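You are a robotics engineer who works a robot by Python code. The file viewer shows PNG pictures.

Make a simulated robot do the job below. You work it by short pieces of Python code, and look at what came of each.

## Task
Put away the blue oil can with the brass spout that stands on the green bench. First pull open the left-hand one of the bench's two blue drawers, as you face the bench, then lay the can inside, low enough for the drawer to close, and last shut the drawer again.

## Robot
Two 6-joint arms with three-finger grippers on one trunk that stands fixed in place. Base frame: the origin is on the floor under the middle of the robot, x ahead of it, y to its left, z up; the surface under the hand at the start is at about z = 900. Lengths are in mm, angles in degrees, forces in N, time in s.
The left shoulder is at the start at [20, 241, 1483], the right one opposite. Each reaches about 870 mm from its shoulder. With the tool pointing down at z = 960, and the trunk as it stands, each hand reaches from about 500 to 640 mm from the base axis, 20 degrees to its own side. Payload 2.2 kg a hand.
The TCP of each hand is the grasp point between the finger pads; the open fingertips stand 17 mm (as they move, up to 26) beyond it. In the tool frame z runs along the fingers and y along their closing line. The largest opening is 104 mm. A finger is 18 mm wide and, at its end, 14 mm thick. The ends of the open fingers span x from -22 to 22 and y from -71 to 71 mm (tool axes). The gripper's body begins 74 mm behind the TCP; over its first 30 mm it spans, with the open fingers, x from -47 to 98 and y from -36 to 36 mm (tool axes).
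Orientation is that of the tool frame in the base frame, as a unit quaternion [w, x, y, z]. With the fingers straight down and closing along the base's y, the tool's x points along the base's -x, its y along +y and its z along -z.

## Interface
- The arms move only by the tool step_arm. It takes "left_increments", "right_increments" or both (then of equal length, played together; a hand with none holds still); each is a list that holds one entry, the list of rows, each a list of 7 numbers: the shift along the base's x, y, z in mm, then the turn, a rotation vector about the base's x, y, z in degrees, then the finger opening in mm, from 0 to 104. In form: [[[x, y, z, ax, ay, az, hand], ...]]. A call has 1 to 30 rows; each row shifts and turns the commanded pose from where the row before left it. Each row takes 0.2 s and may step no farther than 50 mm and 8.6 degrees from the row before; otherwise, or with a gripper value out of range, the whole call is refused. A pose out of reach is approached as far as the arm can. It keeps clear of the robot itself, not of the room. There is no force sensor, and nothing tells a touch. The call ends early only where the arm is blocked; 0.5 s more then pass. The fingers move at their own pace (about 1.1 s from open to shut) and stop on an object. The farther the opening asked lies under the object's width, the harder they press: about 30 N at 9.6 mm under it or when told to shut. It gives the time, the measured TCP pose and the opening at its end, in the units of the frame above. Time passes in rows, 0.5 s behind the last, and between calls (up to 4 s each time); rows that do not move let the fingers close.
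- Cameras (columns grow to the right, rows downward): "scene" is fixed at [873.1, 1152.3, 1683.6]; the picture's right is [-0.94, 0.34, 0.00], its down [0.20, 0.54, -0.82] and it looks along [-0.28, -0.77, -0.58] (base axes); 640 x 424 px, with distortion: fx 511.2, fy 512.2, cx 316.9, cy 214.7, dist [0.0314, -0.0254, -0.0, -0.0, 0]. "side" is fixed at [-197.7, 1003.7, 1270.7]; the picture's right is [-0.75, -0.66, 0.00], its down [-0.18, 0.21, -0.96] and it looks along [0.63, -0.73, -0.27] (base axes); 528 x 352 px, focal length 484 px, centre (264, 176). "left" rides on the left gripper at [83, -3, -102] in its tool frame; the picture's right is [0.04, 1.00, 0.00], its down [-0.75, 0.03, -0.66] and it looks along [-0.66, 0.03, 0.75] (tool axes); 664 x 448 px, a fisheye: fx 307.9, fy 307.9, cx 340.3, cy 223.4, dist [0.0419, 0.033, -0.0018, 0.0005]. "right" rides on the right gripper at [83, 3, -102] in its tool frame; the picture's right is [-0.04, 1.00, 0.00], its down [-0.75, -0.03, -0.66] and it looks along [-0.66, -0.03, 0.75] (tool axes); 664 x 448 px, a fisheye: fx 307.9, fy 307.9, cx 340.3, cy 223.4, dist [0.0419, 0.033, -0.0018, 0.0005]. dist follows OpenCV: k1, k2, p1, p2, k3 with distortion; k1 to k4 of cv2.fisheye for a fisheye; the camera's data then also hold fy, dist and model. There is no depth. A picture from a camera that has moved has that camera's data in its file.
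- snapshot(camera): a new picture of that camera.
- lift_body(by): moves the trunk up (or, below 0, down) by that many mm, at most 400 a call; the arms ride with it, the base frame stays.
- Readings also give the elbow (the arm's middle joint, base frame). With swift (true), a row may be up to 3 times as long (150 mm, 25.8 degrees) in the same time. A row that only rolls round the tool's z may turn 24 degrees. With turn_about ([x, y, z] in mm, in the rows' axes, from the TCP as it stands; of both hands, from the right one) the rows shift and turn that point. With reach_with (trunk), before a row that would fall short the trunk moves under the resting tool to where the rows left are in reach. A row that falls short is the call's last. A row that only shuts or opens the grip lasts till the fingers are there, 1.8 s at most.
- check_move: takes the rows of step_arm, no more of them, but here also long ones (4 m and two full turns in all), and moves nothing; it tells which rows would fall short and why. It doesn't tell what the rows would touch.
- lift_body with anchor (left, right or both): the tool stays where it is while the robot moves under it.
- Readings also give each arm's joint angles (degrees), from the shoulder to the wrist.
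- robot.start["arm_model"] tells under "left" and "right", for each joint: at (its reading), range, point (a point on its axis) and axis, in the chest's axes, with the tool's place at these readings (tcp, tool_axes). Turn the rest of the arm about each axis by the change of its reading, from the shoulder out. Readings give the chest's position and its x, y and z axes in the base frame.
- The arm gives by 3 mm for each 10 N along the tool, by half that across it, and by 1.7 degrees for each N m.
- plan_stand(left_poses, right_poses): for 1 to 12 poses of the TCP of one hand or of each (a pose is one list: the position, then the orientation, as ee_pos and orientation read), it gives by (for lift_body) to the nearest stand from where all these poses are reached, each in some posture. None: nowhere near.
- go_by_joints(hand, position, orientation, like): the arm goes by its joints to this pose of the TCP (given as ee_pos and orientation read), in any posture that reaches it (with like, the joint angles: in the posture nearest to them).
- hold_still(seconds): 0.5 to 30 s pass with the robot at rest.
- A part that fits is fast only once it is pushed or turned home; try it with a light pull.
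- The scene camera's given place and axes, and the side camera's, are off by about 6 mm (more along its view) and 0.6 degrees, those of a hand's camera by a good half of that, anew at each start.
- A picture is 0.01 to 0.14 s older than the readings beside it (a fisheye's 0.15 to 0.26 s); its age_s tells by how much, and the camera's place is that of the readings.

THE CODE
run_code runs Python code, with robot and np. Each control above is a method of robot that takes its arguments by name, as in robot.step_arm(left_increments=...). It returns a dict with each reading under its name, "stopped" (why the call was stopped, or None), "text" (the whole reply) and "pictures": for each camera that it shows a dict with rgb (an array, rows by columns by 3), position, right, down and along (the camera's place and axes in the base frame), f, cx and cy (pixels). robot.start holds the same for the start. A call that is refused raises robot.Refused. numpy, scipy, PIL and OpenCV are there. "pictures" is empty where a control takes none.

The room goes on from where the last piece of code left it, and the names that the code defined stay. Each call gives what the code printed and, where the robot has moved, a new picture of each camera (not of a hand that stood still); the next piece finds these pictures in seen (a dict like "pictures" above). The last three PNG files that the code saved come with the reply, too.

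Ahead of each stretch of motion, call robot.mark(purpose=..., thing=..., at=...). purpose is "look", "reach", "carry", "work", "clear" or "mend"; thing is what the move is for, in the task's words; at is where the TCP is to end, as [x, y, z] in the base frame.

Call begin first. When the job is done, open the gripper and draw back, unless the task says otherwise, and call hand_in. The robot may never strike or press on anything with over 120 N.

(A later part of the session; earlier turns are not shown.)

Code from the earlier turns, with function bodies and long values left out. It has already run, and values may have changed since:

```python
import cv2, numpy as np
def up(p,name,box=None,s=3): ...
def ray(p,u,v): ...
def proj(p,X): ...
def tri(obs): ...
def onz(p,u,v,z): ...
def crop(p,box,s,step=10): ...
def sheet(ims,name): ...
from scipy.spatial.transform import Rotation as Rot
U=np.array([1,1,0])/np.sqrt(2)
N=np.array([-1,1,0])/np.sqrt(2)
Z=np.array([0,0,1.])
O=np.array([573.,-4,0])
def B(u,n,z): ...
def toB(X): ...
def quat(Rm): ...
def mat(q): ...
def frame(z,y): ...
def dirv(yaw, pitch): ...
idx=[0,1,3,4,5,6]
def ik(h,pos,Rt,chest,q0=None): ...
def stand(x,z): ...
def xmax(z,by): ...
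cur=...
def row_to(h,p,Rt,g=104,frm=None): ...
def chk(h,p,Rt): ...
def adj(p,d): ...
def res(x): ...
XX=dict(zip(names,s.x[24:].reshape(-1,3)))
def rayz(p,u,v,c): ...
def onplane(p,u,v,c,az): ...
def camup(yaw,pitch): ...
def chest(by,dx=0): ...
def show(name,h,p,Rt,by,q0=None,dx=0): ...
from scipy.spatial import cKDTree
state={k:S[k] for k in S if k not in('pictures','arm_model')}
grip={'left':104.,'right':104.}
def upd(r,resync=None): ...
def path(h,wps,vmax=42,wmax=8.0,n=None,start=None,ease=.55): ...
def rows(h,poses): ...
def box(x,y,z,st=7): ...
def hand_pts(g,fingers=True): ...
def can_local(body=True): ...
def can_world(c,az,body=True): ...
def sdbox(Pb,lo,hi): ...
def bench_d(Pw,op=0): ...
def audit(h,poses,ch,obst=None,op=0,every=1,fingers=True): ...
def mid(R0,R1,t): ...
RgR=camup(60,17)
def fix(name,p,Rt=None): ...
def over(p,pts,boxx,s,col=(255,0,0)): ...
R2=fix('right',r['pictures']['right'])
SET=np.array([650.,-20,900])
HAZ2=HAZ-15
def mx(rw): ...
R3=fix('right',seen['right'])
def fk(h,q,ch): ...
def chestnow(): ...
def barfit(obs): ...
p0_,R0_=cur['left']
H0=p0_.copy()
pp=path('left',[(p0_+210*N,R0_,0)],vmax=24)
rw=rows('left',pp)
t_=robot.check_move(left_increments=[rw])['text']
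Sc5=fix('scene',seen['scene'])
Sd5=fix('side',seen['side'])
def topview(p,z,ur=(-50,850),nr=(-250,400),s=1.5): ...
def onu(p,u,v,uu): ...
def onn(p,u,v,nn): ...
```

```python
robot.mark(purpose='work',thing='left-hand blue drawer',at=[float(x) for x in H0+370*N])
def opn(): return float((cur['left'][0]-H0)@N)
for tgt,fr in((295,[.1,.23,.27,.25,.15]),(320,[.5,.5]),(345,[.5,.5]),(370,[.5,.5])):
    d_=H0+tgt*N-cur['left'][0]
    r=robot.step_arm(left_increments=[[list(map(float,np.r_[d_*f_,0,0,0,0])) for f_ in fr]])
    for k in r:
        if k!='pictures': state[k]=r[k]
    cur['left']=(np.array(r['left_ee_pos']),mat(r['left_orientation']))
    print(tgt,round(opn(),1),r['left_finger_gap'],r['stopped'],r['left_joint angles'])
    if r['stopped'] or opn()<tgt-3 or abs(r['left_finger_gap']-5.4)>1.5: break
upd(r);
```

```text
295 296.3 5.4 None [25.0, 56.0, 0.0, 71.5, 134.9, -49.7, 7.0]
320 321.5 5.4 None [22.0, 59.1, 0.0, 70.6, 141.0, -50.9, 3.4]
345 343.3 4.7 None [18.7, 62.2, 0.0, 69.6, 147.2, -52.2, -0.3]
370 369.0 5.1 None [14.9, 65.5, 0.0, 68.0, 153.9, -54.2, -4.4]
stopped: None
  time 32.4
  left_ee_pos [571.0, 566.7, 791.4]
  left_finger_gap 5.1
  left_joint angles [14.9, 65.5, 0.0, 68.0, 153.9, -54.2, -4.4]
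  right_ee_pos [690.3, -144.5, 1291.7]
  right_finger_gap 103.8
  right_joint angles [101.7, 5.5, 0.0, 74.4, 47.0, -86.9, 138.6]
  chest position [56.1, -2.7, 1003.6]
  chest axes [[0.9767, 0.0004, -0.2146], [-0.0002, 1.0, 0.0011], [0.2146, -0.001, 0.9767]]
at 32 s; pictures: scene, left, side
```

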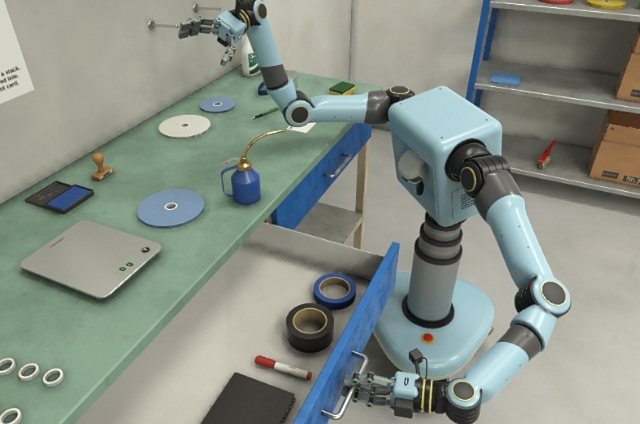

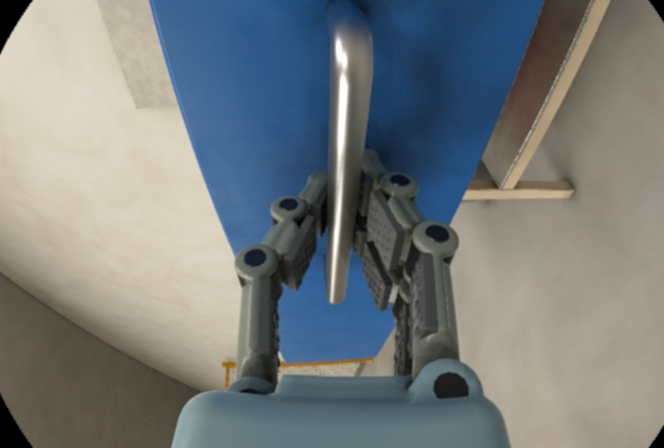

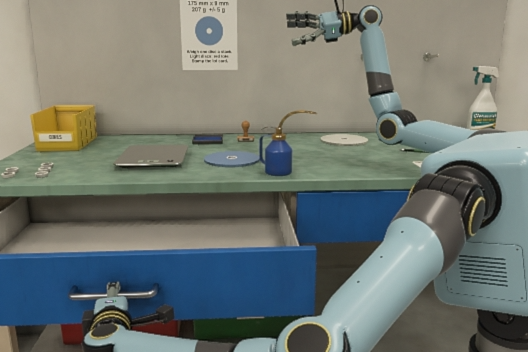

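```python
Sc6=fix('scene',seen['scene']); Sd6=fix('side',seen['side'])
sheet([topview(Sc6,728,nr=(-150,450))],'a.png')
print('front corner',toB(tri([(Sc6,399.5,244),(Sd6,315.5,247)])[0]))
print('black top',toB(onz(Sc6,310.5,320.5,778)),'blue top',toB(onz(Sc6,334.5,288,752)))
cw=can_world(SET,HAZ2)[::2]
sheet([over(Sd6,cw,(245,100,330,185),6),over(Sc6,cw,(210,120,300,210),6),over(R3,cw,(20,255,200,350),3.5)],'b.png')
```

```text
front corner [  8.2 367.  859.9]
black top [275.8 241.1 778. ] blue top [125.9 238.6 752. ]
at 32 s; pictures: a.png, b.png
```

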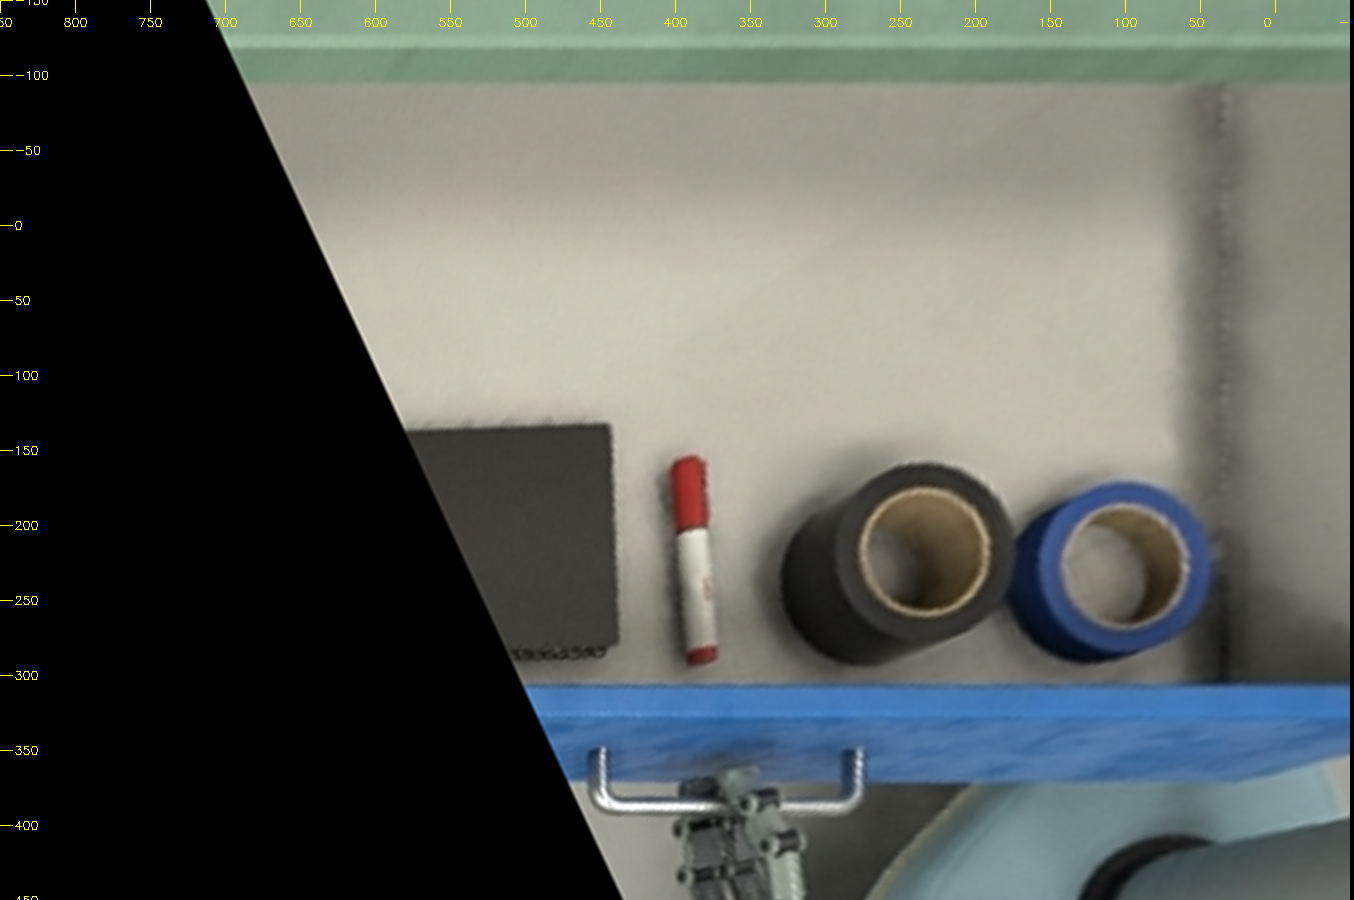

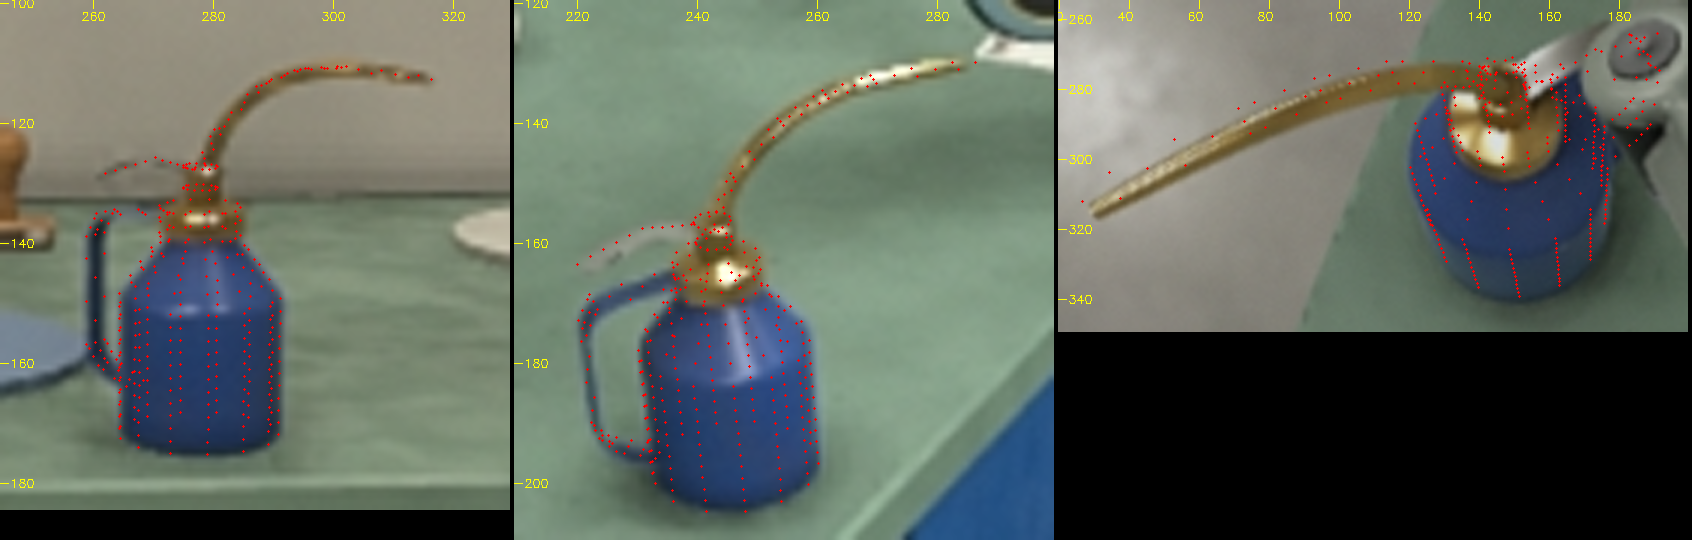

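```python
OP=368; HAZ2=4
def chest_est(by):
    th=np.interp(-by,[0,140,160,480],[.1,.3,.95,12.45]); 
    return (np.array([1+256*np.sin(np.radians(th)),0,1483.5+by]),Rot.from_euler('y',th,degrees=True).as_matrix())
def cyl_d(Pb,c,r,top):
    q=np.stack([np.hypot(Pb[:,0]-c[0],Pb[:,1]-c[1])-r,Pb[:,2]-top],1); return np.linalg.norm(np.maximum(q,0),axis=1)+np.minimum(q.max(1),0)
def env(Pw,op=OP):
    Pb=np.stack([(Pw-O)@U,(Pw-O)@N,Pw[:,2]],1); k=op-368
    return dict(top=min(sdbox(Pb,(-900,-700,868),(900,15,900)).min(),sdbox(Pb,(-900,-700,858),(900,2,870)).min()),
      wall=min(sdbox(Pb,(6,op-19,714),(817,op,860)).min(),sdbox(Pb,(24,-100,714),(34,op,822)).min(),sdbox(Pb,(325,op,782),(495,op+43,796)).min()),
      floor=sdbox(Pb,(24,-200,714),(800,op,728)).min(),
      things=min(cyl_d(Pb,(276,240+k),57,779).min(),cyl_d(Pb,(126,238+k),56,754).min(),sdbox(Pb,(380,155+k,728),(405,295+k,748)).min()))
def fmt(d): return ' '.join('%s %.0f'%(k,v) for k,v in d.items())
PSI=13; PHI=33; GHL=45; SHORT=3
RgL=camup(HAZ2-90+PHI,PSI); GL=SET+GHL*Z-SHORT*RgL[:,2]
Rcan0=Rot.from_euler('z',HAZ2,degrees=True).as_matrix()
cl=can_local(); cl[:,:2]*=np.where((np.hypot(cl[:,0],cl[:,1])>37)&(np.hypot(cl[:,0],cl[:,1])<38.5),40/38,1)[:,None]
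Rct=RgL.T@Rcan0; pct=RgL.T@(SET-GL)   # can in tool frame
def laypose(u,n,delta,up,zax=768):
    a=dirv(225+delta,0); s=dirv(135+delta,-up); Rc=np.stack([-s,np.cross(a,-s),a],1)
    Rt=Rc@Rct.T; base=B(u,n,zax)-GHL*a
    return base-Rt@pct,Rt
def audit2(poses,ch,held=True,q=None,every=1,op=OP,obst=None):
    q=state['left_joint angles'] if q is None else q; tr=cKDTree(obst) if obst is not None else None
    for i,(p,Rm,g) in enumerate(poses):
        q,e=ik('left',p,Rm,ch,q)
        if i%every and i!=len(poses)-1: continue
        pts=fk('left',q,ch)[2]; t=np.linspace(0,1,14)[:,None]
        arm=np.vstack([pts[1]+(pts[3]-pts[1])*t,pts[3]+(pts[5]-pts[3])*t]); hp=hand_pts(max(g,80) if held else g)@Rm.T+p
        s_='%2d %s q%s e%.0f arm %.0f | hand %s'%(i,toB(p).round(),q[idx].round(),e,min(env(arm,op).values())-55,fmt(env(hp,op)))
        if held: s_+=' | can '+fmt(env((cl@Rct.T+pct)@Rm.T+p,op))
        if tr is not None: s_+=' | to can %.0f arm %.0f'%(tr.query(hp)[0].min(),tr.query(arm)[0].min()-52)
        print(s_)
    return q
BY3=-300
qg=audit2([(GL-d_*RgL[:,2],RgL,104) for d_ in(130,60,0)],chest_est(BY3),False,q=[25,-5,0,90,55,-65,125],obst=can_world(SET,HAZ2,False))
for u_,n_,dl in((245,90,22),(245,100,22),(245,95,15),(245,100,28)):
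    pL,RL=laypose(u_,n_,dl,20); print(u_,n_,dl)
    audit2([(pL+dz*Z+dn*N,RL,g) for dz,dn,g in((150,20,80),(100,20,80),(60,12,80),(0,0,80),(0,0,98))],chest_est(BY3),q=[40,0,0,50,0,-80,60])
```

```text
0 [ 61.  63. 975.] q[ 22.   2. 110.  57. -70. 137.] e0 arm 20 | hand top 66 wall 115 floor 208 things 183 | to can 101 arm 238
 1 [ 52.  -5. 959.] q[ 27.  -8.  98.  50. -68. 130.] e0 arm 33 | hand top 34 wall 98 floor 192 things 182 | to can 70 arm 182
 2 [ 44. -63. 946.] q[ 32. -14.  87.  47. -63. 125.] e0 arm 59 | hand top 17 wall 85 floor 179 things 193 | to can 13 arm 140
245 90 22
 0 [244. 110. 921.] q[  54.   -2.   74.  -10. -106.   66.] e0 arm 64 | hand top 42 wall 173 floor 158 things 117 | can top 14 wall 130 floor 150 things 110
 1 [244. 110. 871.] q[  50.   -2.   72.   -9. -100.   67.] e0 arm 48 | hand top 34 wall 131 floor 108 things 69 | can top 21 wall 89 floor 100 things 66
 2 [244. 102. 831.] q[ 49.  -3.  67. -10. -93.  68.] e0 arm 45 | hand top 28 wall 102 floor 68 things 39 | can top 50 wall 61 floor 60 things 43
 3 [244.  90. 771.] q[ 49.  -4.  56. -10. -82.  70.] e0 arm 43 | hand top 29 wall 77 floor 8 things 32 | can top 81 wall 42 floor 0 things 39
 4 [244.  90. 771.] q[ 49.  -4.  56. -10. -82.  70.] e0 arm 43 | hand top 29 wall 77 floor 7 things 26 | can top 81 wall 42 floor 0 things 39
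245 100 22
 0 [244. 120. 921.] q[  53.   -2.   77.   -9. -107.   66.] e0 arm 58 | hand top 51 wall 170 floor 158 things 115 | can top 24 wall 130 floor 150 things 107
 1 [244. 120. 871.] q[  49.   -2.   74.   -9. -101.   67.] e0 arm 42 | hand top 44 wall 131 floor 108 things 67 | can top 29 wall 89 floor 100 things 61
 2 [244. 112. 831.] q[ 48.  -2.  69.  -9. -94.  68.] e0 arm 39 | hand top 38 wall 102 floor 68 things 32 | can top 54 wall 61 floor 60 things 35
 3 [244. 100. 771.] q[ 47.  -3.  59. -10. -84.  70.] e0 arm 36 | hand top 38 wall 77 floor 8 things 23 | can top 88 wall 42 floor 0 things 29
 4 [244. 100. 771.] q[ 47.  -3.  59. -10. -84.  70.] e0 arm 36 | hand top 38 wall 77 floor 7 things 17 | can top 88 wall 42 floor 0 things 29
245 95 15
 0 [244. 116. 921.] q[  53.   -1.   76.   -6. -106.   60.] e0 arm 57 | hand top 45 wall 173 floor 158 things 115 | can top 25 wall 131 floor 150 things 110
 1 [244. 116. 871.] q[  49.   -1.   74.   -6. -100.   60.] e0 arm 42 | hand top 38 wall 130 floor 108 things 67 | can top 30 wall 91 floor 100 things 66
 2 [244. 108. 831.] q[ 48.  -2.  69.  -6. -93.  61.] e0 arm 38 | hand top 33 wall 101 floor 68 things 35 | can top 55 wall 66 floor 60 things 42
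 3 [244.  96. 771.] q[ 48.  -2.  59.  -7. -83.  63.] e0 arm 36 | hand top 48 wall 76 floor 8 things 23 | can top 86 wall 50 floor 0 things 38
 4 [244.  96. 771.] q[ 48.  -2.  59.  -7. -83.  63.] e0 arm 36 | hand top 42 wall 76 floor 7 things 17 | can top 86 wall 50 floor 0 things 38
245 100 28
 0 [244. 120. 921.] q[  54.   -2.   76.  -11. -107.   71.] e0 arm 61 | hand top 53 wall 171 floor 158 things 116 | can top 20 wall 131 floor 150 things 106
 1 [244. 120. 871.] q[  50.   -2.   73.  -11. -101.   72.] e0 arm 45 | hand top 45 wall 133 floor 108 things 68 | can top 25 wall 89 floor 100 things 59
 2 [244. 112. 831.] q[ 48.  -3.  68. -11. -94.  74.] e0 arm 42 | hand top 34 wall 104 floor 68 things 34 | can top 52 wall 58 floor 60 things 33
 3 [244. 100. 771.] q[ 48.  -4.  58. -12. -84.  76.] e0 arm 40 | hand top 25 wall 79 floor 8 things 27 | can top 87 wall 36 floor 0 things 27
 4 [244. 100. 771.] q[ 48.  -4.  58. -12. -84.  76.] e0 arm 40 | hand top 25 wall 79 floor 7 things 23 | can top 87 wall 36 floor 0 things 27
at 32 s; pictures: none, as the robot has not moved
```

```python
BY3=-280; ch3=chest_est(BY3)
pL,RL=laypose(242,92,20,20); audit2([(pL,RL,80)],ch3,q=[40,0,0,50,0,-80,60])
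Rpush=frame(dirv(-35,30),-Z)
for op_ in(368,200,0): audit2([(B(210,op_+28,815),Rpush,0)],ch3,False,q=[40,20,0,60,40,-60,40],op=op_)
# release and back off
pH,RH=cur['left']
Rb=mid(RH,RgL,.15); pb=pH-50*RH[:,2]+25*Z
pback=path('left',[(pH-32*RH[:,2]+3*Z,mid(RH,RgL,.04),50),(pb,Rb,60)],start=(pH,RH,50),vmax=22)
qb=audit2(pback,chestnow(),False)
print(robot.check_move(left_increments=[[[0,0,0,0,0,0,50]]+rows('left',pback)])['text'])
preL=GL-125*RgL[:,2]
st=(pb+200*Z,Rb,60)
psw=path('left',[(np.array([535,330,1010.]),mid(Rb,RgL,.6),100),(preL,RgL,104)],start=st)
audit2([st]+psw,ch3,False,q=qb,obst=can_world(SET,HAZ2),every=2)
```

```text
0 [241.  92. 771.] q[ 48.  -3.  53. -10. -79.  69.] e0 arm 59 | hand top 35 wall 74 floor 8 things 30 | can top 83 wall 41 floor 0 things 38
 0 [210. 396. 815.] q[-22.  64. 100. 127. -24.  12.] e0 arm 163 | hand top 354 wall -3 floor 62 things 89
 0 [210. 228. 815.] q[  9.  29.  95.  68. -49.  45.] e0 arm 163 | hand top 189 wall -3 floor 62 things 89
 0 [210.  28. 815.] q[ 34.   3.  68.  45. -50.  40.] e0 arm 140 | hand top 26 wall -3 floor 62 things 89
 0 [401. 412. 792.] q[ 14.  66.  68. 156. -55.  -4.] e0 arm 154 | hand top 372 wall 15 floor 31 things 95
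 1 [398. 426. 794.] q[ 10.  70.  68. 161. -56.  -6.] e0 arm 169 | hand top 386 wall 13 floor 45 things 110
 2 [395. 443. 802.] q[  8.  72.  66. 164. -58.  -2.] e4 arm 186 | hand top 402 wall 11 floor 64 things 128
 3 [394. 451. 815.] q[  8.  74.  66. 164. -60.   4.] e8 arm 196 | hand top 410 wall 19 floor 78 things 139
 4 [393. 454. 821.] q[  8.  75.  65. 164. -61.   6.] e10 arm 199 | hand top 412 wall 22 floor 84 things 144
left hand would fall short: row 4, 5 (row 4: joint 4 at its end (1 is at the shoulder); short by 6.0 mm and 1.0 degrees; another posture of the arm reaches the last pose; with reach_with the robot looks for a place from which the rows are in reach)
 0 [ 393.  454. 1021.] q[ 11.  70.  64. 152. -60.  13.] e0 arm 296 | hand top 427 wall 133 floor 253 things 255 | to can 557 arm 512
 2 [ 359.  419. 1021.] q[  1.  75.  76. 160. -50.  19.] e0 arm 270 | hand top 394 wall 111 floor 239 things 227 | to can 507 arm 512
 4 [ 300.  358. 1018.] q[ -4.  77.  92. 158. -38.  36.] e0 arm 228 | hand top 338 wall 92 floor 224 things 185 | to can 420 arm 512
 6 [ 241.  297. 1013.] q[  3.  66. 102. 128. -36.  75.] e0 arm 189 | hand top 282 wall 97 floor 223 things 177 | to can 338 arm 510
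 8 [ 184.  235. 1007.] q[ 10.  49. 110.  99. -44. 108.] e0 arm 156 | hand top 223 wall 106 floor 227 things 195 | to can 260 arm 433
10 [133. 168. 996.] q[ 16.  29. 112.  78. -56. 125.] e0 arm 111 | hand top 159 wall 110 floor 226 things 194 | to can 187 arm 354
12 [ 86.  98. 983.] q[ 19.  10. 110.  64. -65. 132.] e0 arm 48 | hand top 95 wall 129 floor 214 things 188 | to can 116 arm 277
14 [ 60.  58. 974.] q[ 21.   1. 106.  58. -68. 133.] e0 arm 32 | hand top 62 wall 114 floor 207 things 183 | to can 81 arm 234
at 32 s; pictures: scene, side
```

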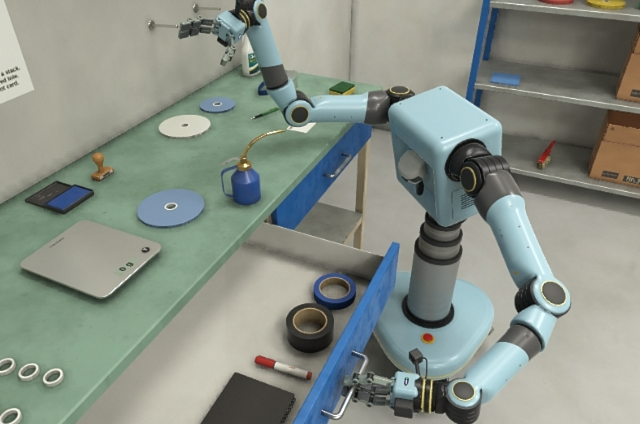

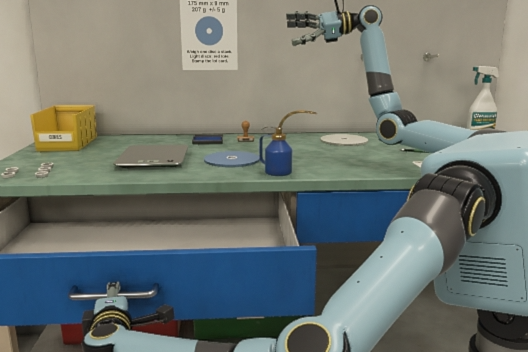

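```python
Rb=frame(dirv(-34,24),-Z); pb=pH+52*N+12*U+6*Z
pback=path('left',[(pH+26*N+4*U,mid(RH,Rb,.4),52),(pb,Rb,56)],start=(pH,RH,52),vmax=20,wmax=6)
qb=audit2(pback,chestnow(),False)
rwb=[[0,0,0,0,0,0,52]]*2+rows('left',pback)
print(robot.check_move(left_increments=[rwb])['text'],mx(rwb))
st=(pb+200*Z,Rb,56)
psw=path('left',[(np.array([555,340,1000.]),camup(-46,24)@Rot.from_euler('z',35,degrees=True).as_matrix(),95),(preL,RgL,104)],start=st)
audit2([st]+psw,ch3,False,q=qb,obst=can_world(SET,HAZ2),every=2)
print(np.degrees(Rot.from_matrix(camup(-34,24).T@Rb).as_rotvec()))
```

```text
0 [403. 412. 791.] q[ 14.  67.  68. 153. -55.  -3.] e0 arm 154 | hand top 371 wall 16 floor 31 things 96
 1 [405. 427. 791.] q[ 12.  70.  68. 153. -55.  -1.] e0 arm 168 | hand top 383 wall 16 floor 46 things 113
 2 [409. 442. 793.] q[ 10.  74.  68. 150. -55.   2.] e0 arm 183 | hand top 396 wall 15 floor 65 things 132
 3 [412. 453. 796.] q[ 10.  77.  67. 147. -56.   6.] e0 arm 193 | hand top 403 wall 20 floor 79 things 143
 4 [414. 457. 797.] q[ 10.  78.  67. 145. -57.   8.] e0 arm 197 | hand top 406 wall 23 floor 85 things 146
every row is in reach (np.float64(16.3), np.float64(5.7))
 0 [414. 457. 997.] q[ 21.  67.  62. 124. -64.  16.] e0 arm 303 | hand top 424 wall 122 floor 237 things 251 | to can 575 arm 512
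 2 [382. 423. 998.] q[ 14.  69.  72. 126. -58.  29.] e0 arm 279 | hand top 393 wall 103 floor 224 things 220 | to can 533 arm 512
 4 [ 328.  364. 1000.] q[ 10.  69.  86. 121. -51.  54.] e0 arm 242 | hand top 340 wall 78 floor 210 things 180 | to can 451 arm 512
 6 [ 274.  304. 1000.] q[ 13.  61.  97. 107. -51.  82.] e0 arm 208 | hand top 287 wall 82 floor 211 things 161 | to can 366 arm 512
 8 [ 220.  244. 1000.] q[ 17.  49. 104.  92. -56. 106.] e0 arm 179 | hand top 232 wall 110 floor 217 things 170 | to can 285 arm 450
10 [167. 184. 996.] q[ 20.  34. 108.  80. -62. 121.] e0 arm 133 | hand top 176 wall 118 floor 220 things 194 | to can 209 arm 379
12 [116. 123. 986.] q[ 21.  18. 109.  68. -66. 129.] e0 arm 73 | hand top 118 wall 127 floor 221 things 190 | to can 141 arm 308
14 [ 69.  68. 976.] q[ 21.   3. 107.  59. -68. 133.] e0 arm 32 | hand top 70 wall 119 floor 209 things 185 | to can 89 arm 245
15 [ 60.  58. 974.] q[ 21.   1. 106.  58. -68. 133.] e0 arm 32 | hand top 62 wall 114 floor 207 things 183 | to can 81 arm 234
[-1.23944906e-15 -4.02282066e-15  9.00000000e+01]
at 32 s; pictures: scene, side
```

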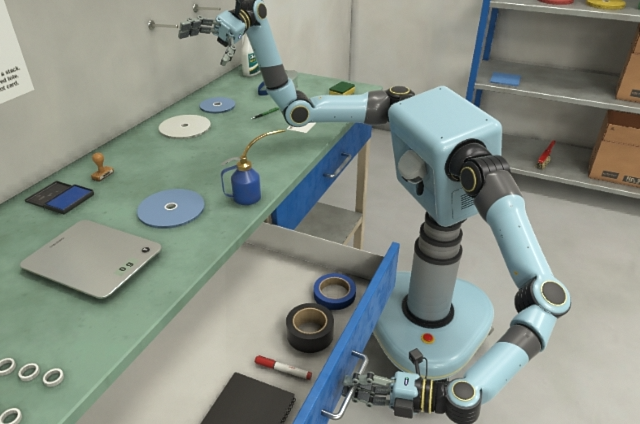

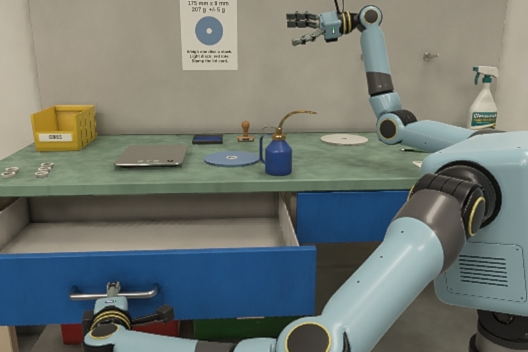

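```python
robot.mark(purpose='clear',thing='left-hand blue drawer',at=[float(x) for x in pb])
r=upd(robot.step_arm(left_increments=[rwb])); grip['left']=56
if r['stopped'] is None and np.linalg.norm(cur['left'][0]-pb)<6 and r['left_finger_gap']>50:
    robot.mark(purpose='reach',thing='blue oil can',at=[float(x) for x in GL])
    r=upd(robot.lift_body(by=200,anchor='right'))
```

```text
stopped: None
  time 34.6
  left_ee_pos [545.4, 617.8, 794.7]
  left_finger_gap 55.9
  left_joint angles [11.6, 76.7, 0.0, 66.9, 142.9, -56.6, 8.2]
  right_ee_pos [693.0, -142.6, 1291.2]
  right_finger_gap 103.8
  right_joint angles [101.7, 5.4, 0.0, 74.4, 47.0, -86.9, 138.6]
  chest position [56.1, 1.3, 1003.8]
  chest axes [[0.9765, -0.0001, -0.2157], [0.0, 1.0, -0.0003], [0.2157, 0.0003, 0.9765]]
at 35 s; pictures: scene, left, side
```

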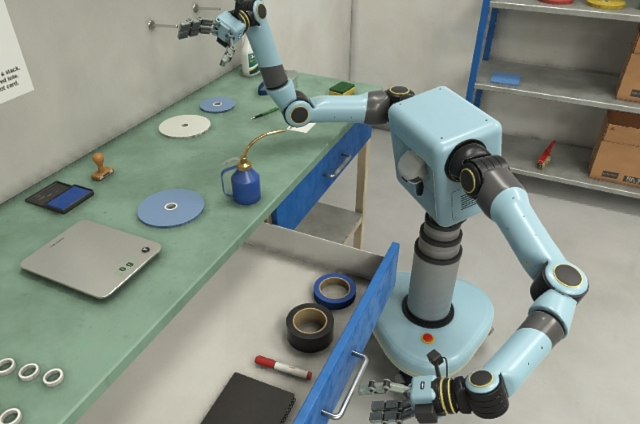

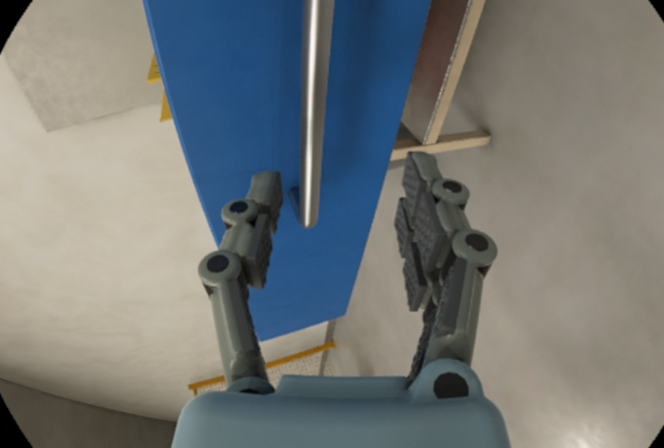

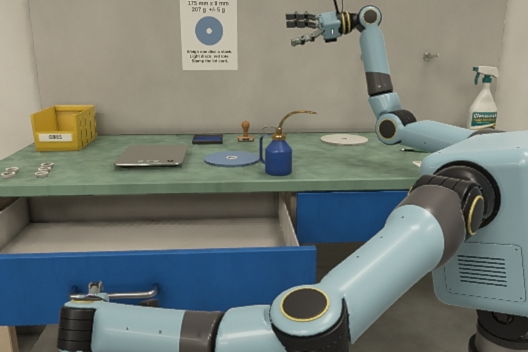

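```python
print(toB(cur['left'][0]))
robot.mark(purpose='reach',thing='blue oil can',at=[float(x) for x in GL])
r=upd(robot.lift_body(by=200,anchor='right'))
psw=path('left',[(np.array([555,340,1000.]),camup(-46,24)@Rot.from_euler('z',35,degrees=True).as_matrix(),95),(preL,RgL,104)])
audit2(psw,chestnow(),False,obst=can_world(SET,HAZ2),every=3)
rw=rows('left',psw); print(robot.check_move(left_increments=[rw])['text'],mx(rw))
audit2([(pL,RL,80)],chestnow(),q=[40,0,0,50,0,-80,60]);
```

```text
[420.2 459.2 794.7]
stopped: None
  time 38.2
  left_ee_pos [545.8, 618.0, 993.5]
  left_finger_gap 55.9
  left_joint angles [24.1, 63.9, 0.0, 58.1, 118.5, -66.7, 15.9]
  right_ee_pos [692.4, -143.2, 1291.3]
  right_finger_gap 103.8
  right_joint angles [64.5, 6.5, 0.0, 88.3, 49.8, -75.5, 129.8]
  chest position [15.3, 0.1, 1202.0]
  chest axes [[0.9983, 0.0, -0.0589], [0.0, 1.0, -0.0002], [0.0589, 0.0002, 0.9983]]
 0 [411. 449. 994.] q[ 22.  64.  61. 119. -65.  20.] e0 arm 295 | hand top 415 wall 114 floor 231 things 242 | to can 567 arm 520
 3 [332. 366. 999.] q[ 13.  65.  84. 116. -54.  55.] e0 arm 243 | hand top 342 wall 78 floor 210 things 181 | to can 455 arm 520
 6 [ 250.  277. 1000.] q[ 16.  54.  98.  98. -56.  95.] e0 arm 194 | hand top 262 wall 93 floor 213 things 163 | to can 328 arm 488
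 9 [168. 186. 996.] q[ 20.  33. 106.  79. -63. 120.] e0 arm 133 | hand top 178 wall 118 floor 220 things 194 | to can 211 arm 381
12 [ 90.  93. 981.] q[ 21.  10. 106.  63. -68. 131.] e0 arm 46 | hand top 91 wall 127 floor 216 things 190 | to can 111 arm 274
14 [ 60.  58. 974.] q[ 20.   1. 104.  58. -67. 133.] e0 arm 33 | hand top 62 wall 114 floor 207 things 183 | to can 81 arm 234
every row is in reach (np.float64(40.7), np.float64(7.6))
 0 [241.  92. 771.] q[ 48.  -3.  49. -10. -77.  69.] e0 arm 67 | hand top 35 wall 74 floor 8 things 30 | can top 83 wall 41 floor 0 things 38
at 38 s; pictures: scene, left, side
```

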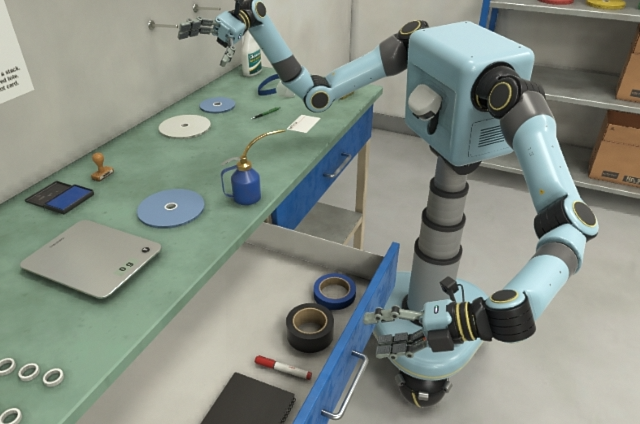

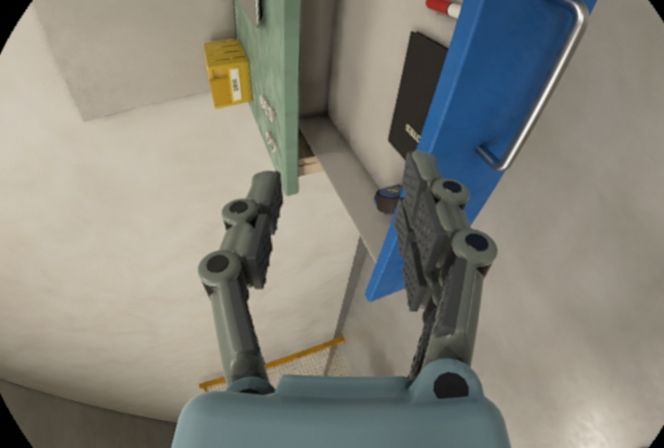

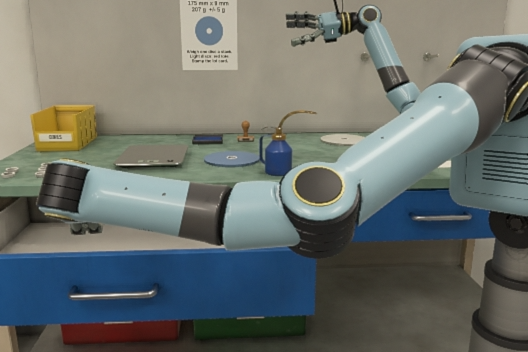

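```python
t_=robot.check_move(left_increments=[rw+[row_to('left',GL,RgL,104,(preL,RgL))]])['text']; print(t_)
if t_.startswith('every'):
    robot.mark(purpose='reach',thing='blue oil can',at=[float(x) for x in GL])
    r=upd(robot.step_arm(left_increments=[rw])); grip['left']=104
    L7=fix('left',robot.snapshot(camera='left')['pictures']['left'])
    cw=cl@Rcan0.T+SET
    sheet([over(L7,cw,(250,0,450,230),3.5),crop(L7,(250,0,450,230),3.5,20)],'a.png')
```

```text
left hand would fall short: row 16 (row 16: the arm would meet the robot's body; short by 20.0 mm and 0.0 degrees; the last pose is in reach with the trunk moved by 100.0 mm; with reach_with the robot looks for a place from which the rows are in reach)
at 38 s; pictures: scene, side
```

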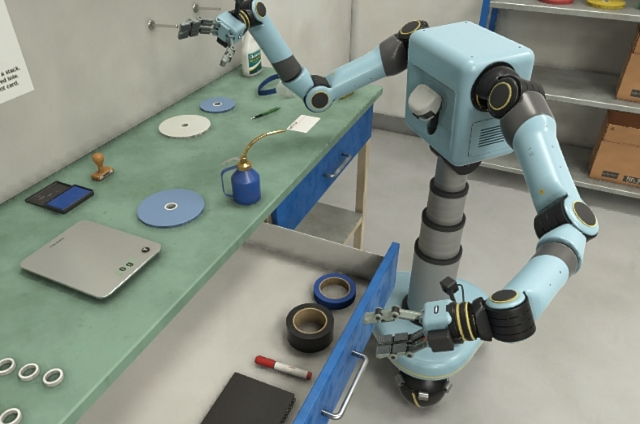

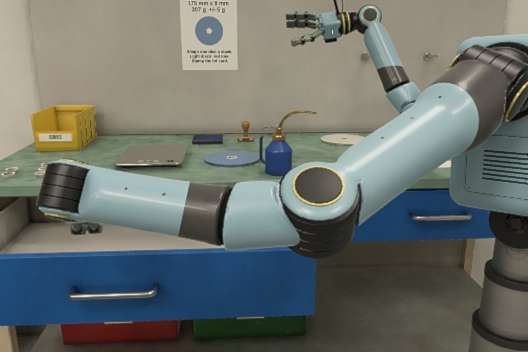

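```python
def reach_ok(Rg,G):
    pr_=G-125*Rg[:,2]
    return robot.check_move(left_increments=[rw+[row_to('left',pr_,Rg,104,(preL,RgL)),row_to('left',G,Rg,104,(pr_,Rg))]])['text']
for az in(-53,-56,-59,-62):
    for ps in(5,13,20):
        Rg=camup(az,ps); G=SET+GHL*Z-4*Rg[:,2]
        q,e=ik('left',G,Rg,chestnow(),[25,-5,0,90,55,-65,125])
        print(az,ps,q,reach_ok(Rg,G)[:175])
for by in(-280,-250,-220,-190):
    ch=(np.array([15.3+(by+280)*-.11,0,1482+by]),Rot.from_euler('y',3.4-(by+280)*.022,degrees=True).as_matrix())
    print(by,ik('left',GL,RgL,ch,[25,-5,0,90,55,-65,125]),ik('left',pL,RL,ch,[40,0,0,50,0,-80,60]),ik('left',B(200,24,818),Rpush,ch,[40,20,0,60,40,-60,40]))
```

```text
-53 5 [ 28.9 -11.9   0.   79.1  61.2 -54.  112.5] left hand would fall short: row 17 (row 17: the arm would meet the robot's body; short by 8.0 mm and 0.0 degrees; the last pose is in reach with the trunk moved by 50.0 mm; wi
-53 13 [ 30.6 -12.8   0.   81.8  49.3 -59.8 121.7] left hand would fall short: row 17 (row 17: the arm would meet the robot's body; short by 17.0 mm and 0.0 degrees; the last pose is in reach with the trunk moved by 100.0 mm; 
-53 20 [ 32.6 -13.9   0.   83.   40.4 -65.6 127.7] left hand would fall short: row 17 (row 17: the arm would meet the robot's body; short by 28.0 mm and 0.0 degrees; the last pose is in reach with the trunk moved by 100.0 mm; 
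-56 5 [ 30.5 -10.7   0.   76.9  64.1 -56.4 110.8] every row is in reach
-56 13 [ 32.1 -11.6   0.   79.7  52.5 -61.8 119.7] every row is in reach
-56 20 [ 34.  -12.6   0.   81.   43.7 -67.2 125.6] every row is in reach
-59 5 [ 32.2  -9.6   0.   74.4  66.9 -58.9 109. ] every row is in reach
-59 13 [ 33.7 -10.5   0.   77.3  55.5 -63.8 117.7] every row is in reach
-59 20 [ 35.5 -11.5   0.   78.7  46.8 -68.9 123.4] every row is in reach
-62 5 [ 34.   -8.6   0.   71.7  69.5 -61.4 107.2] every row is in reach
-62 13 [ 35.3  -9.5   0.   74.8  58.4 -65.9 115.5] every row is in reach
-62 20 [ 37.1 -10.5   0.   76.3  49.7 -70.7 121.2] every row is in reach
-280 (array([ 30.7, -12.9,   0. ,  81.6,  49.3, -59.6, 121.6]), 0.0) (array([ 48.3,  -3.3,   0. ,  49.2,  -9.5, -77.3,  69.2]), 0.0) (array([ 32.6,   2.2,   0. ,  67.5,  43.1, -50.4,  41. ]), 0.0)
-250 (array([ 29.5, -12.1,   0. ,  76.9,  52.6, -56.6, 116.8]), 0.0) (array([ 49.3,  -3.1,   0. ,  40.6,  -9.6, -70.5,  70.3]), 0.0) (array([ 32.8,   2.1,   0. ,  60.7,  46.7, -46.1,  35.3]), 0.0)
-220 (array([ 28.9, -11.4,   0. ,  71.5,  56.4, -53.6, 111.3]), 0.0) (array([ 52.9,  -2.9,   0. ,  27. , -10.1, -61.2,  72.1]), 0.0) (array([ 33.9,   1.9,   0. ,  52.3,  51.8, -41.8,  28.1]), 0.0)
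-190 (array([ 28.8, -10.7,   0. ,  65.2,  61. , -50.8, 105. ]), 0.0) (array([ 57.8,  -2.8,   0. ,  10.5, -11. , -49.7,  74.4]), 8.9) (array([ 36.4,   1.8,   0. ,  41.4,  59.4, -37.3,  18. ]), 0.0)
at 38 s; pictures: scene, side
```

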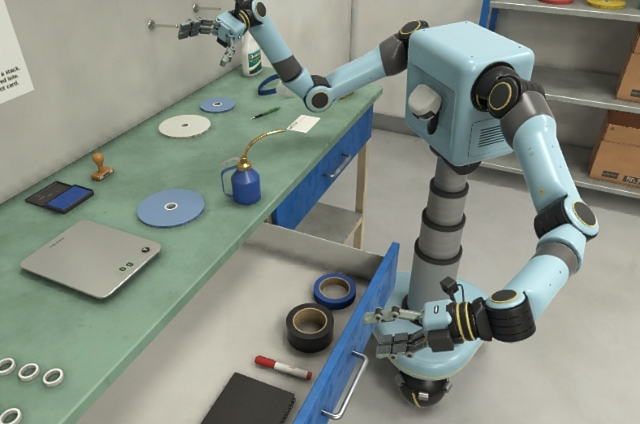

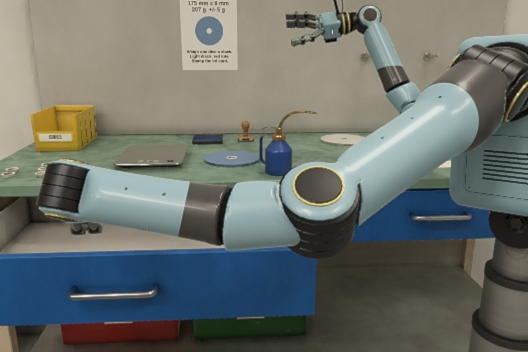

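```python
RgL=camup(-57.5,12); SHORT=4; GL=SET+GHL*Z-SHORT*RgL[:,2]; preL=GL-120*RgL[:,2]
psw=path('left',[(np.array([565,340,1000.]),camup(-48,24)@Rot.from_euler('z',35,degrees=True).as_matrix(),95),(preL,RgL,104)])
audit2(psw+[(GL,RgL,104)],chestnow(),False,obst=can_world(SET,HAZ2,False),every=4)
rw=rows('left',psw)
t_=robot.check_move(left_increments=[rw+[row_to('left',GL,RgL,104,(preL,RgL))]])['text']; print(t_,mx(rw))
if t_.startswith('every'):
    robot.mark(purpose='reach',thing='blue oil can',at=[float(x) for x in GL])
    r=upd(robot.step_arm(left_increments=[rw])); grip['left']=104
    L7=fix('left',robot.snapshot(camera='left')['pictures']['left'])
    cw=cl@Rcan0.T+SET
    sheet([over(L7,cw,(230,0,430,230),3.5),crop(L7,(230,0,430,230),3.5,20)],'a.png')
```

```text
0 [411. 448. 994.] q[ 23.  64.  61. 119. -65.  20.] e0 arm 294 | hand top 415 wall 114 floor 231 things 242 | to can 586 arm 520
 4 [ 310.  332. 1000.] q[ 17.  60.  87. 108. -58.  68.] e0 arm 224 | hand top 311 wall 78 floor 209 things 165 | to can 446 arm 520
 8 [204. 210. 998.] q[ 22.  39. 100.  87. -64. 109.] e0 arm 155 | hand top 199 wall 116 floor 218 things 179 | to can 278 arm 420
12 [ 99.  88. 979.] q[ 24.  11. 101.  69. -69. 126.] e0 arm 45 | hand top 85 wall 125 floor 212 things 184 | to can 133 arm 281
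15 [ 44. -62. 946.] q[ 33. -11.  78.  55. -62. 118.] e0 arm 58 | hand top 15 wall 83 floor 177 things 191 | to can 10 arm 151
every row is in reach (np.float64(40.5), np.float64(7.5))
stopped: None
  time 41.7
  left_ee_pos [584.4, 80.2, 970.9]
  left_finger_gap 103.1
  left_joint angles [23.3, 2.6, 0.0, 98.9, 64.7, -68.5, 127.7]
  right_ee_pos [692.3, -143.8, 1290.2]
  right_finger_gap 103.8
  right_joint angles [64.5, 6.5, 0.0, 88.3, 49.8, -75.5, 129.8]
  chest position [15.2, -0.1, 1202.1]
  chest axes [[0.9983, 0.0, -0.0588], [0.0, 1.0, -0.0001], [0.0588, 0.0001, 0.9983]]
at 42 s; pictures: scene, left, side, a.png
```

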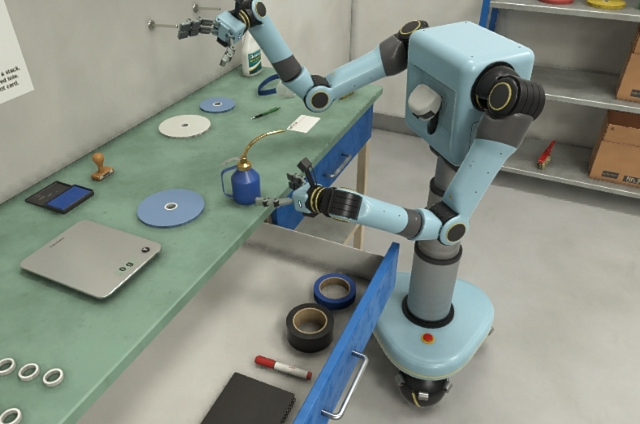

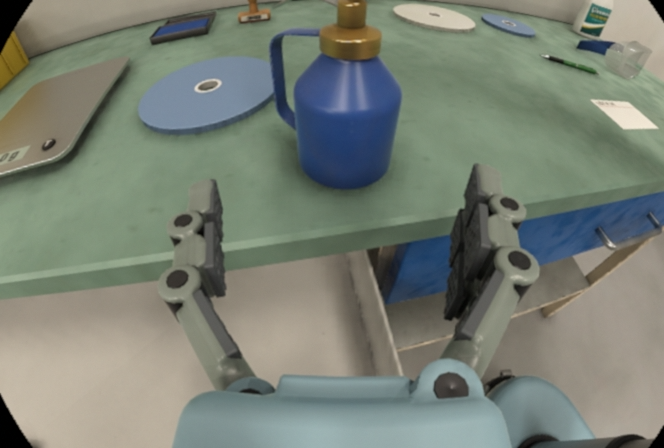

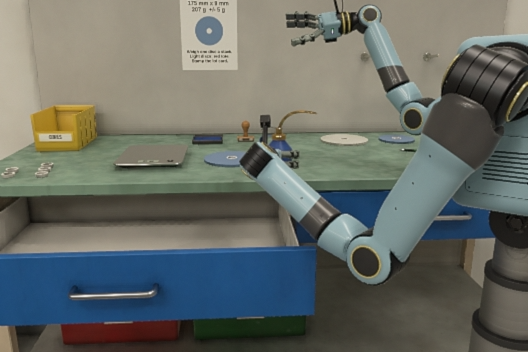

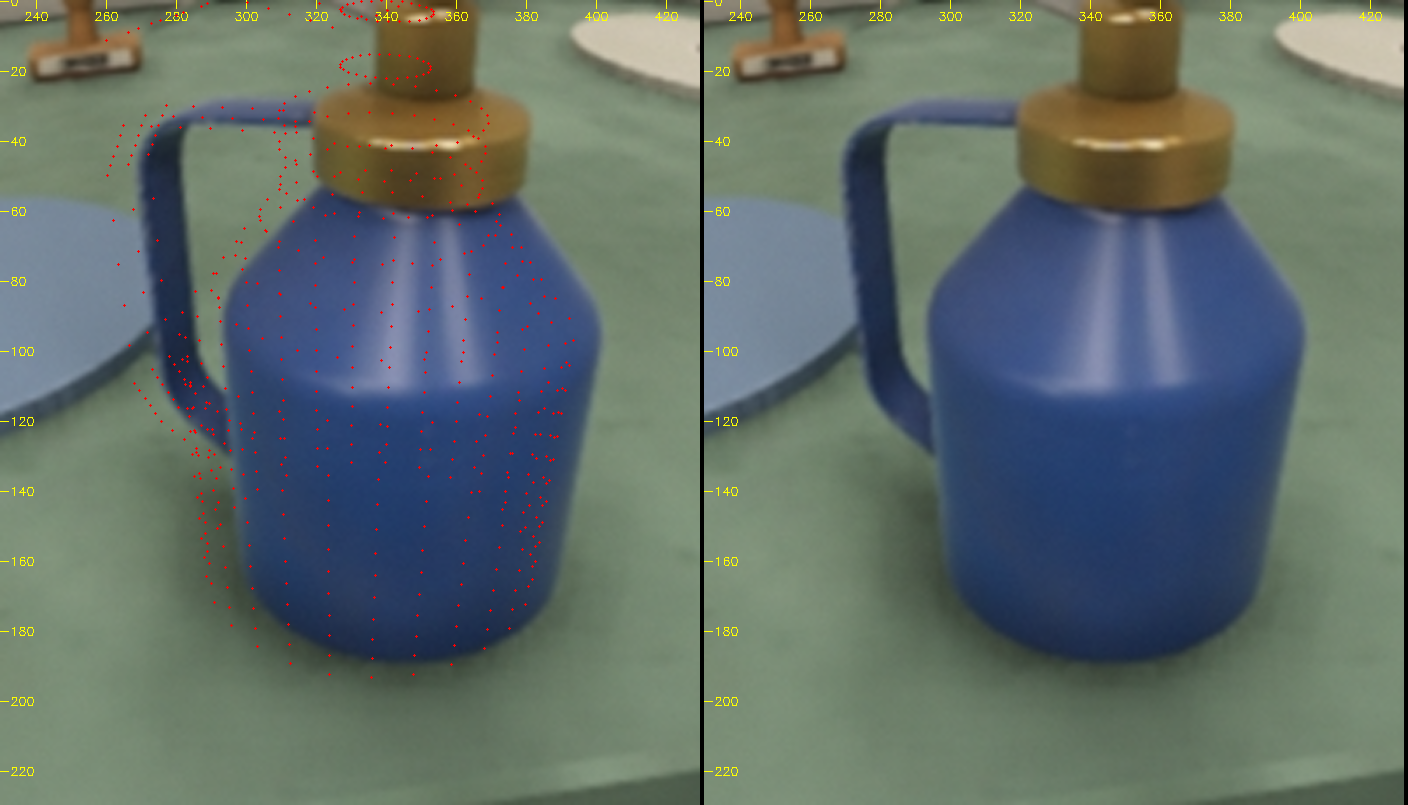

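```python
pT,RT=cur['left']; raw=seen['left']
for nm,p in(('raw',raw),('fixed',L7)):
    print(nm,'disc',proj(p,XX['disc']).round(1),'wdisc',proj(p,XX['wdisc']).round(1),'disc2',proj(p,XX['disc2']).round(1),'thumb',proj(p,pT+RT@[9,-51.6,17]).round(1),'finger',proj(p,pT+RT@[22,51.6,17]).round(1),'cap',proj(p,SET+107*Z).round(1))
sheet([crop(L7,(165,60,250,230),5),crop(L7,(410,0,530,200),4.25)],'a.png')
print('right cam: thumb',proj(R2,np.array([610.4,-270.8,946.7])+RgR@[0,0,0]).round(1))
```

```text
raw disc [[203.   85.1]] wdisc [[430.6  15.1]] disc2 [[505.   24.5]] thumb [[229.5 173.3]] finger [[455. 157.]] cap [[340.6  33.2]]
fixed disc [[202.   87.3]] wdisc [[429.7  15.7]] disc2 [[504.3  24.6]] thumb [[227.8 177. ]] finger [[454.6 159.4]] cap [[339.1  34.9]]
right cam: thumb [[344.4 210.8]]
at 42 s; pictures: a.png
```

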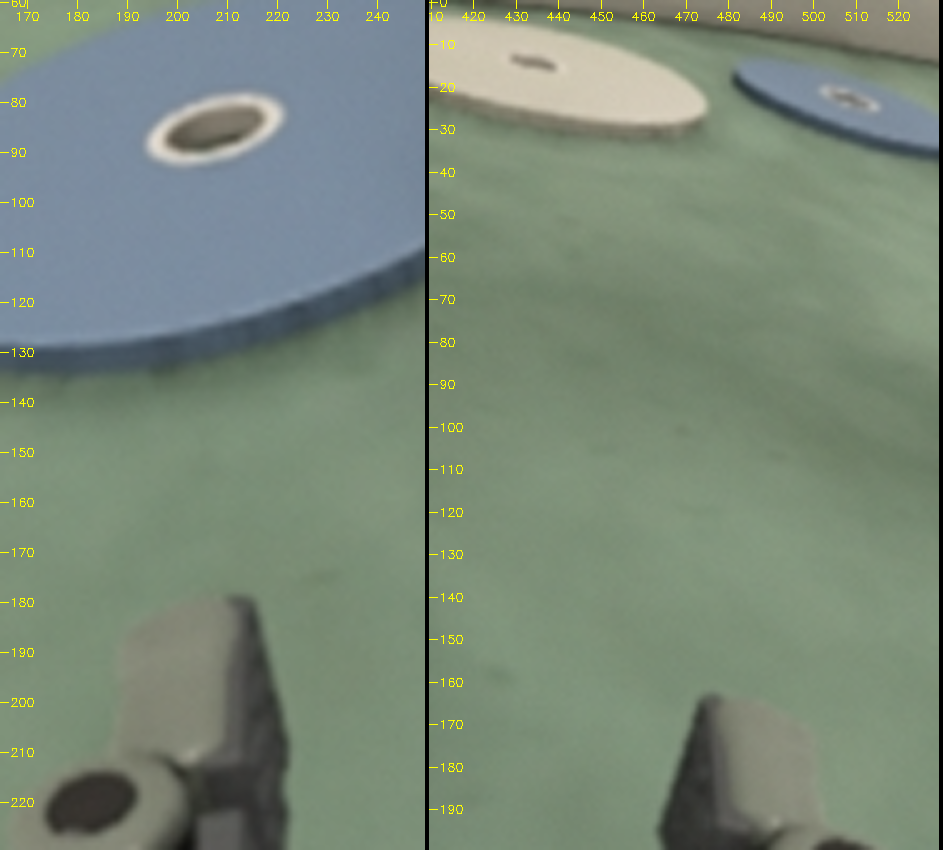

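```python
SET2=SET+3.5*RgL[:,1]; GL=SET2+GHL*Z-SHORT*RgL[:,2]
pg=path('left',[(GL-60*RgL[:,2],RgL,104),(GL,RgL,104)],vmax=28)
rw=rows('left',pg)+[[0,0,0,0,0,0,104],[0,0,0,0,0,0,58]]
t_=robot.check_move(left_increments=[rw])['text']; print(t_)
if t_.startswith('every'):
    robot.mark(purpose='reach',thing='blue oil can',at=[float(x) for x in GL])
    r=upd(robot.step_arm(left_increments=[rw])); grip['left']=58; print(GL)
```

```text
every row is in reach
stopped: None
  time 44.1
  left_ee_pos [646.6, -17.7, 945.9]
  left_finger_gap 76.7
  left_joint angles [32.1, -11.1, 0.0, 79.1, 55.2, -62.4, 117.9]
  right_ee_pos [692.5, -144.1, 1290.0]
  right_finger_gap 103.8
  right_joint angles [64.5, 6.5, 0.0, 88.3, 49.8, -75.5, 129.8]
  chest position [15.3, -0.3, 1202.0]
  chest axes [[0.9983, 0.0, -0.059], [0.0001, 1.0, 0.0001], [0.059, -0.0001, 0.9983]]
[644.94589665 -18.58070335 945.83164676]
at 44 s; pictures: scene, left, side
```

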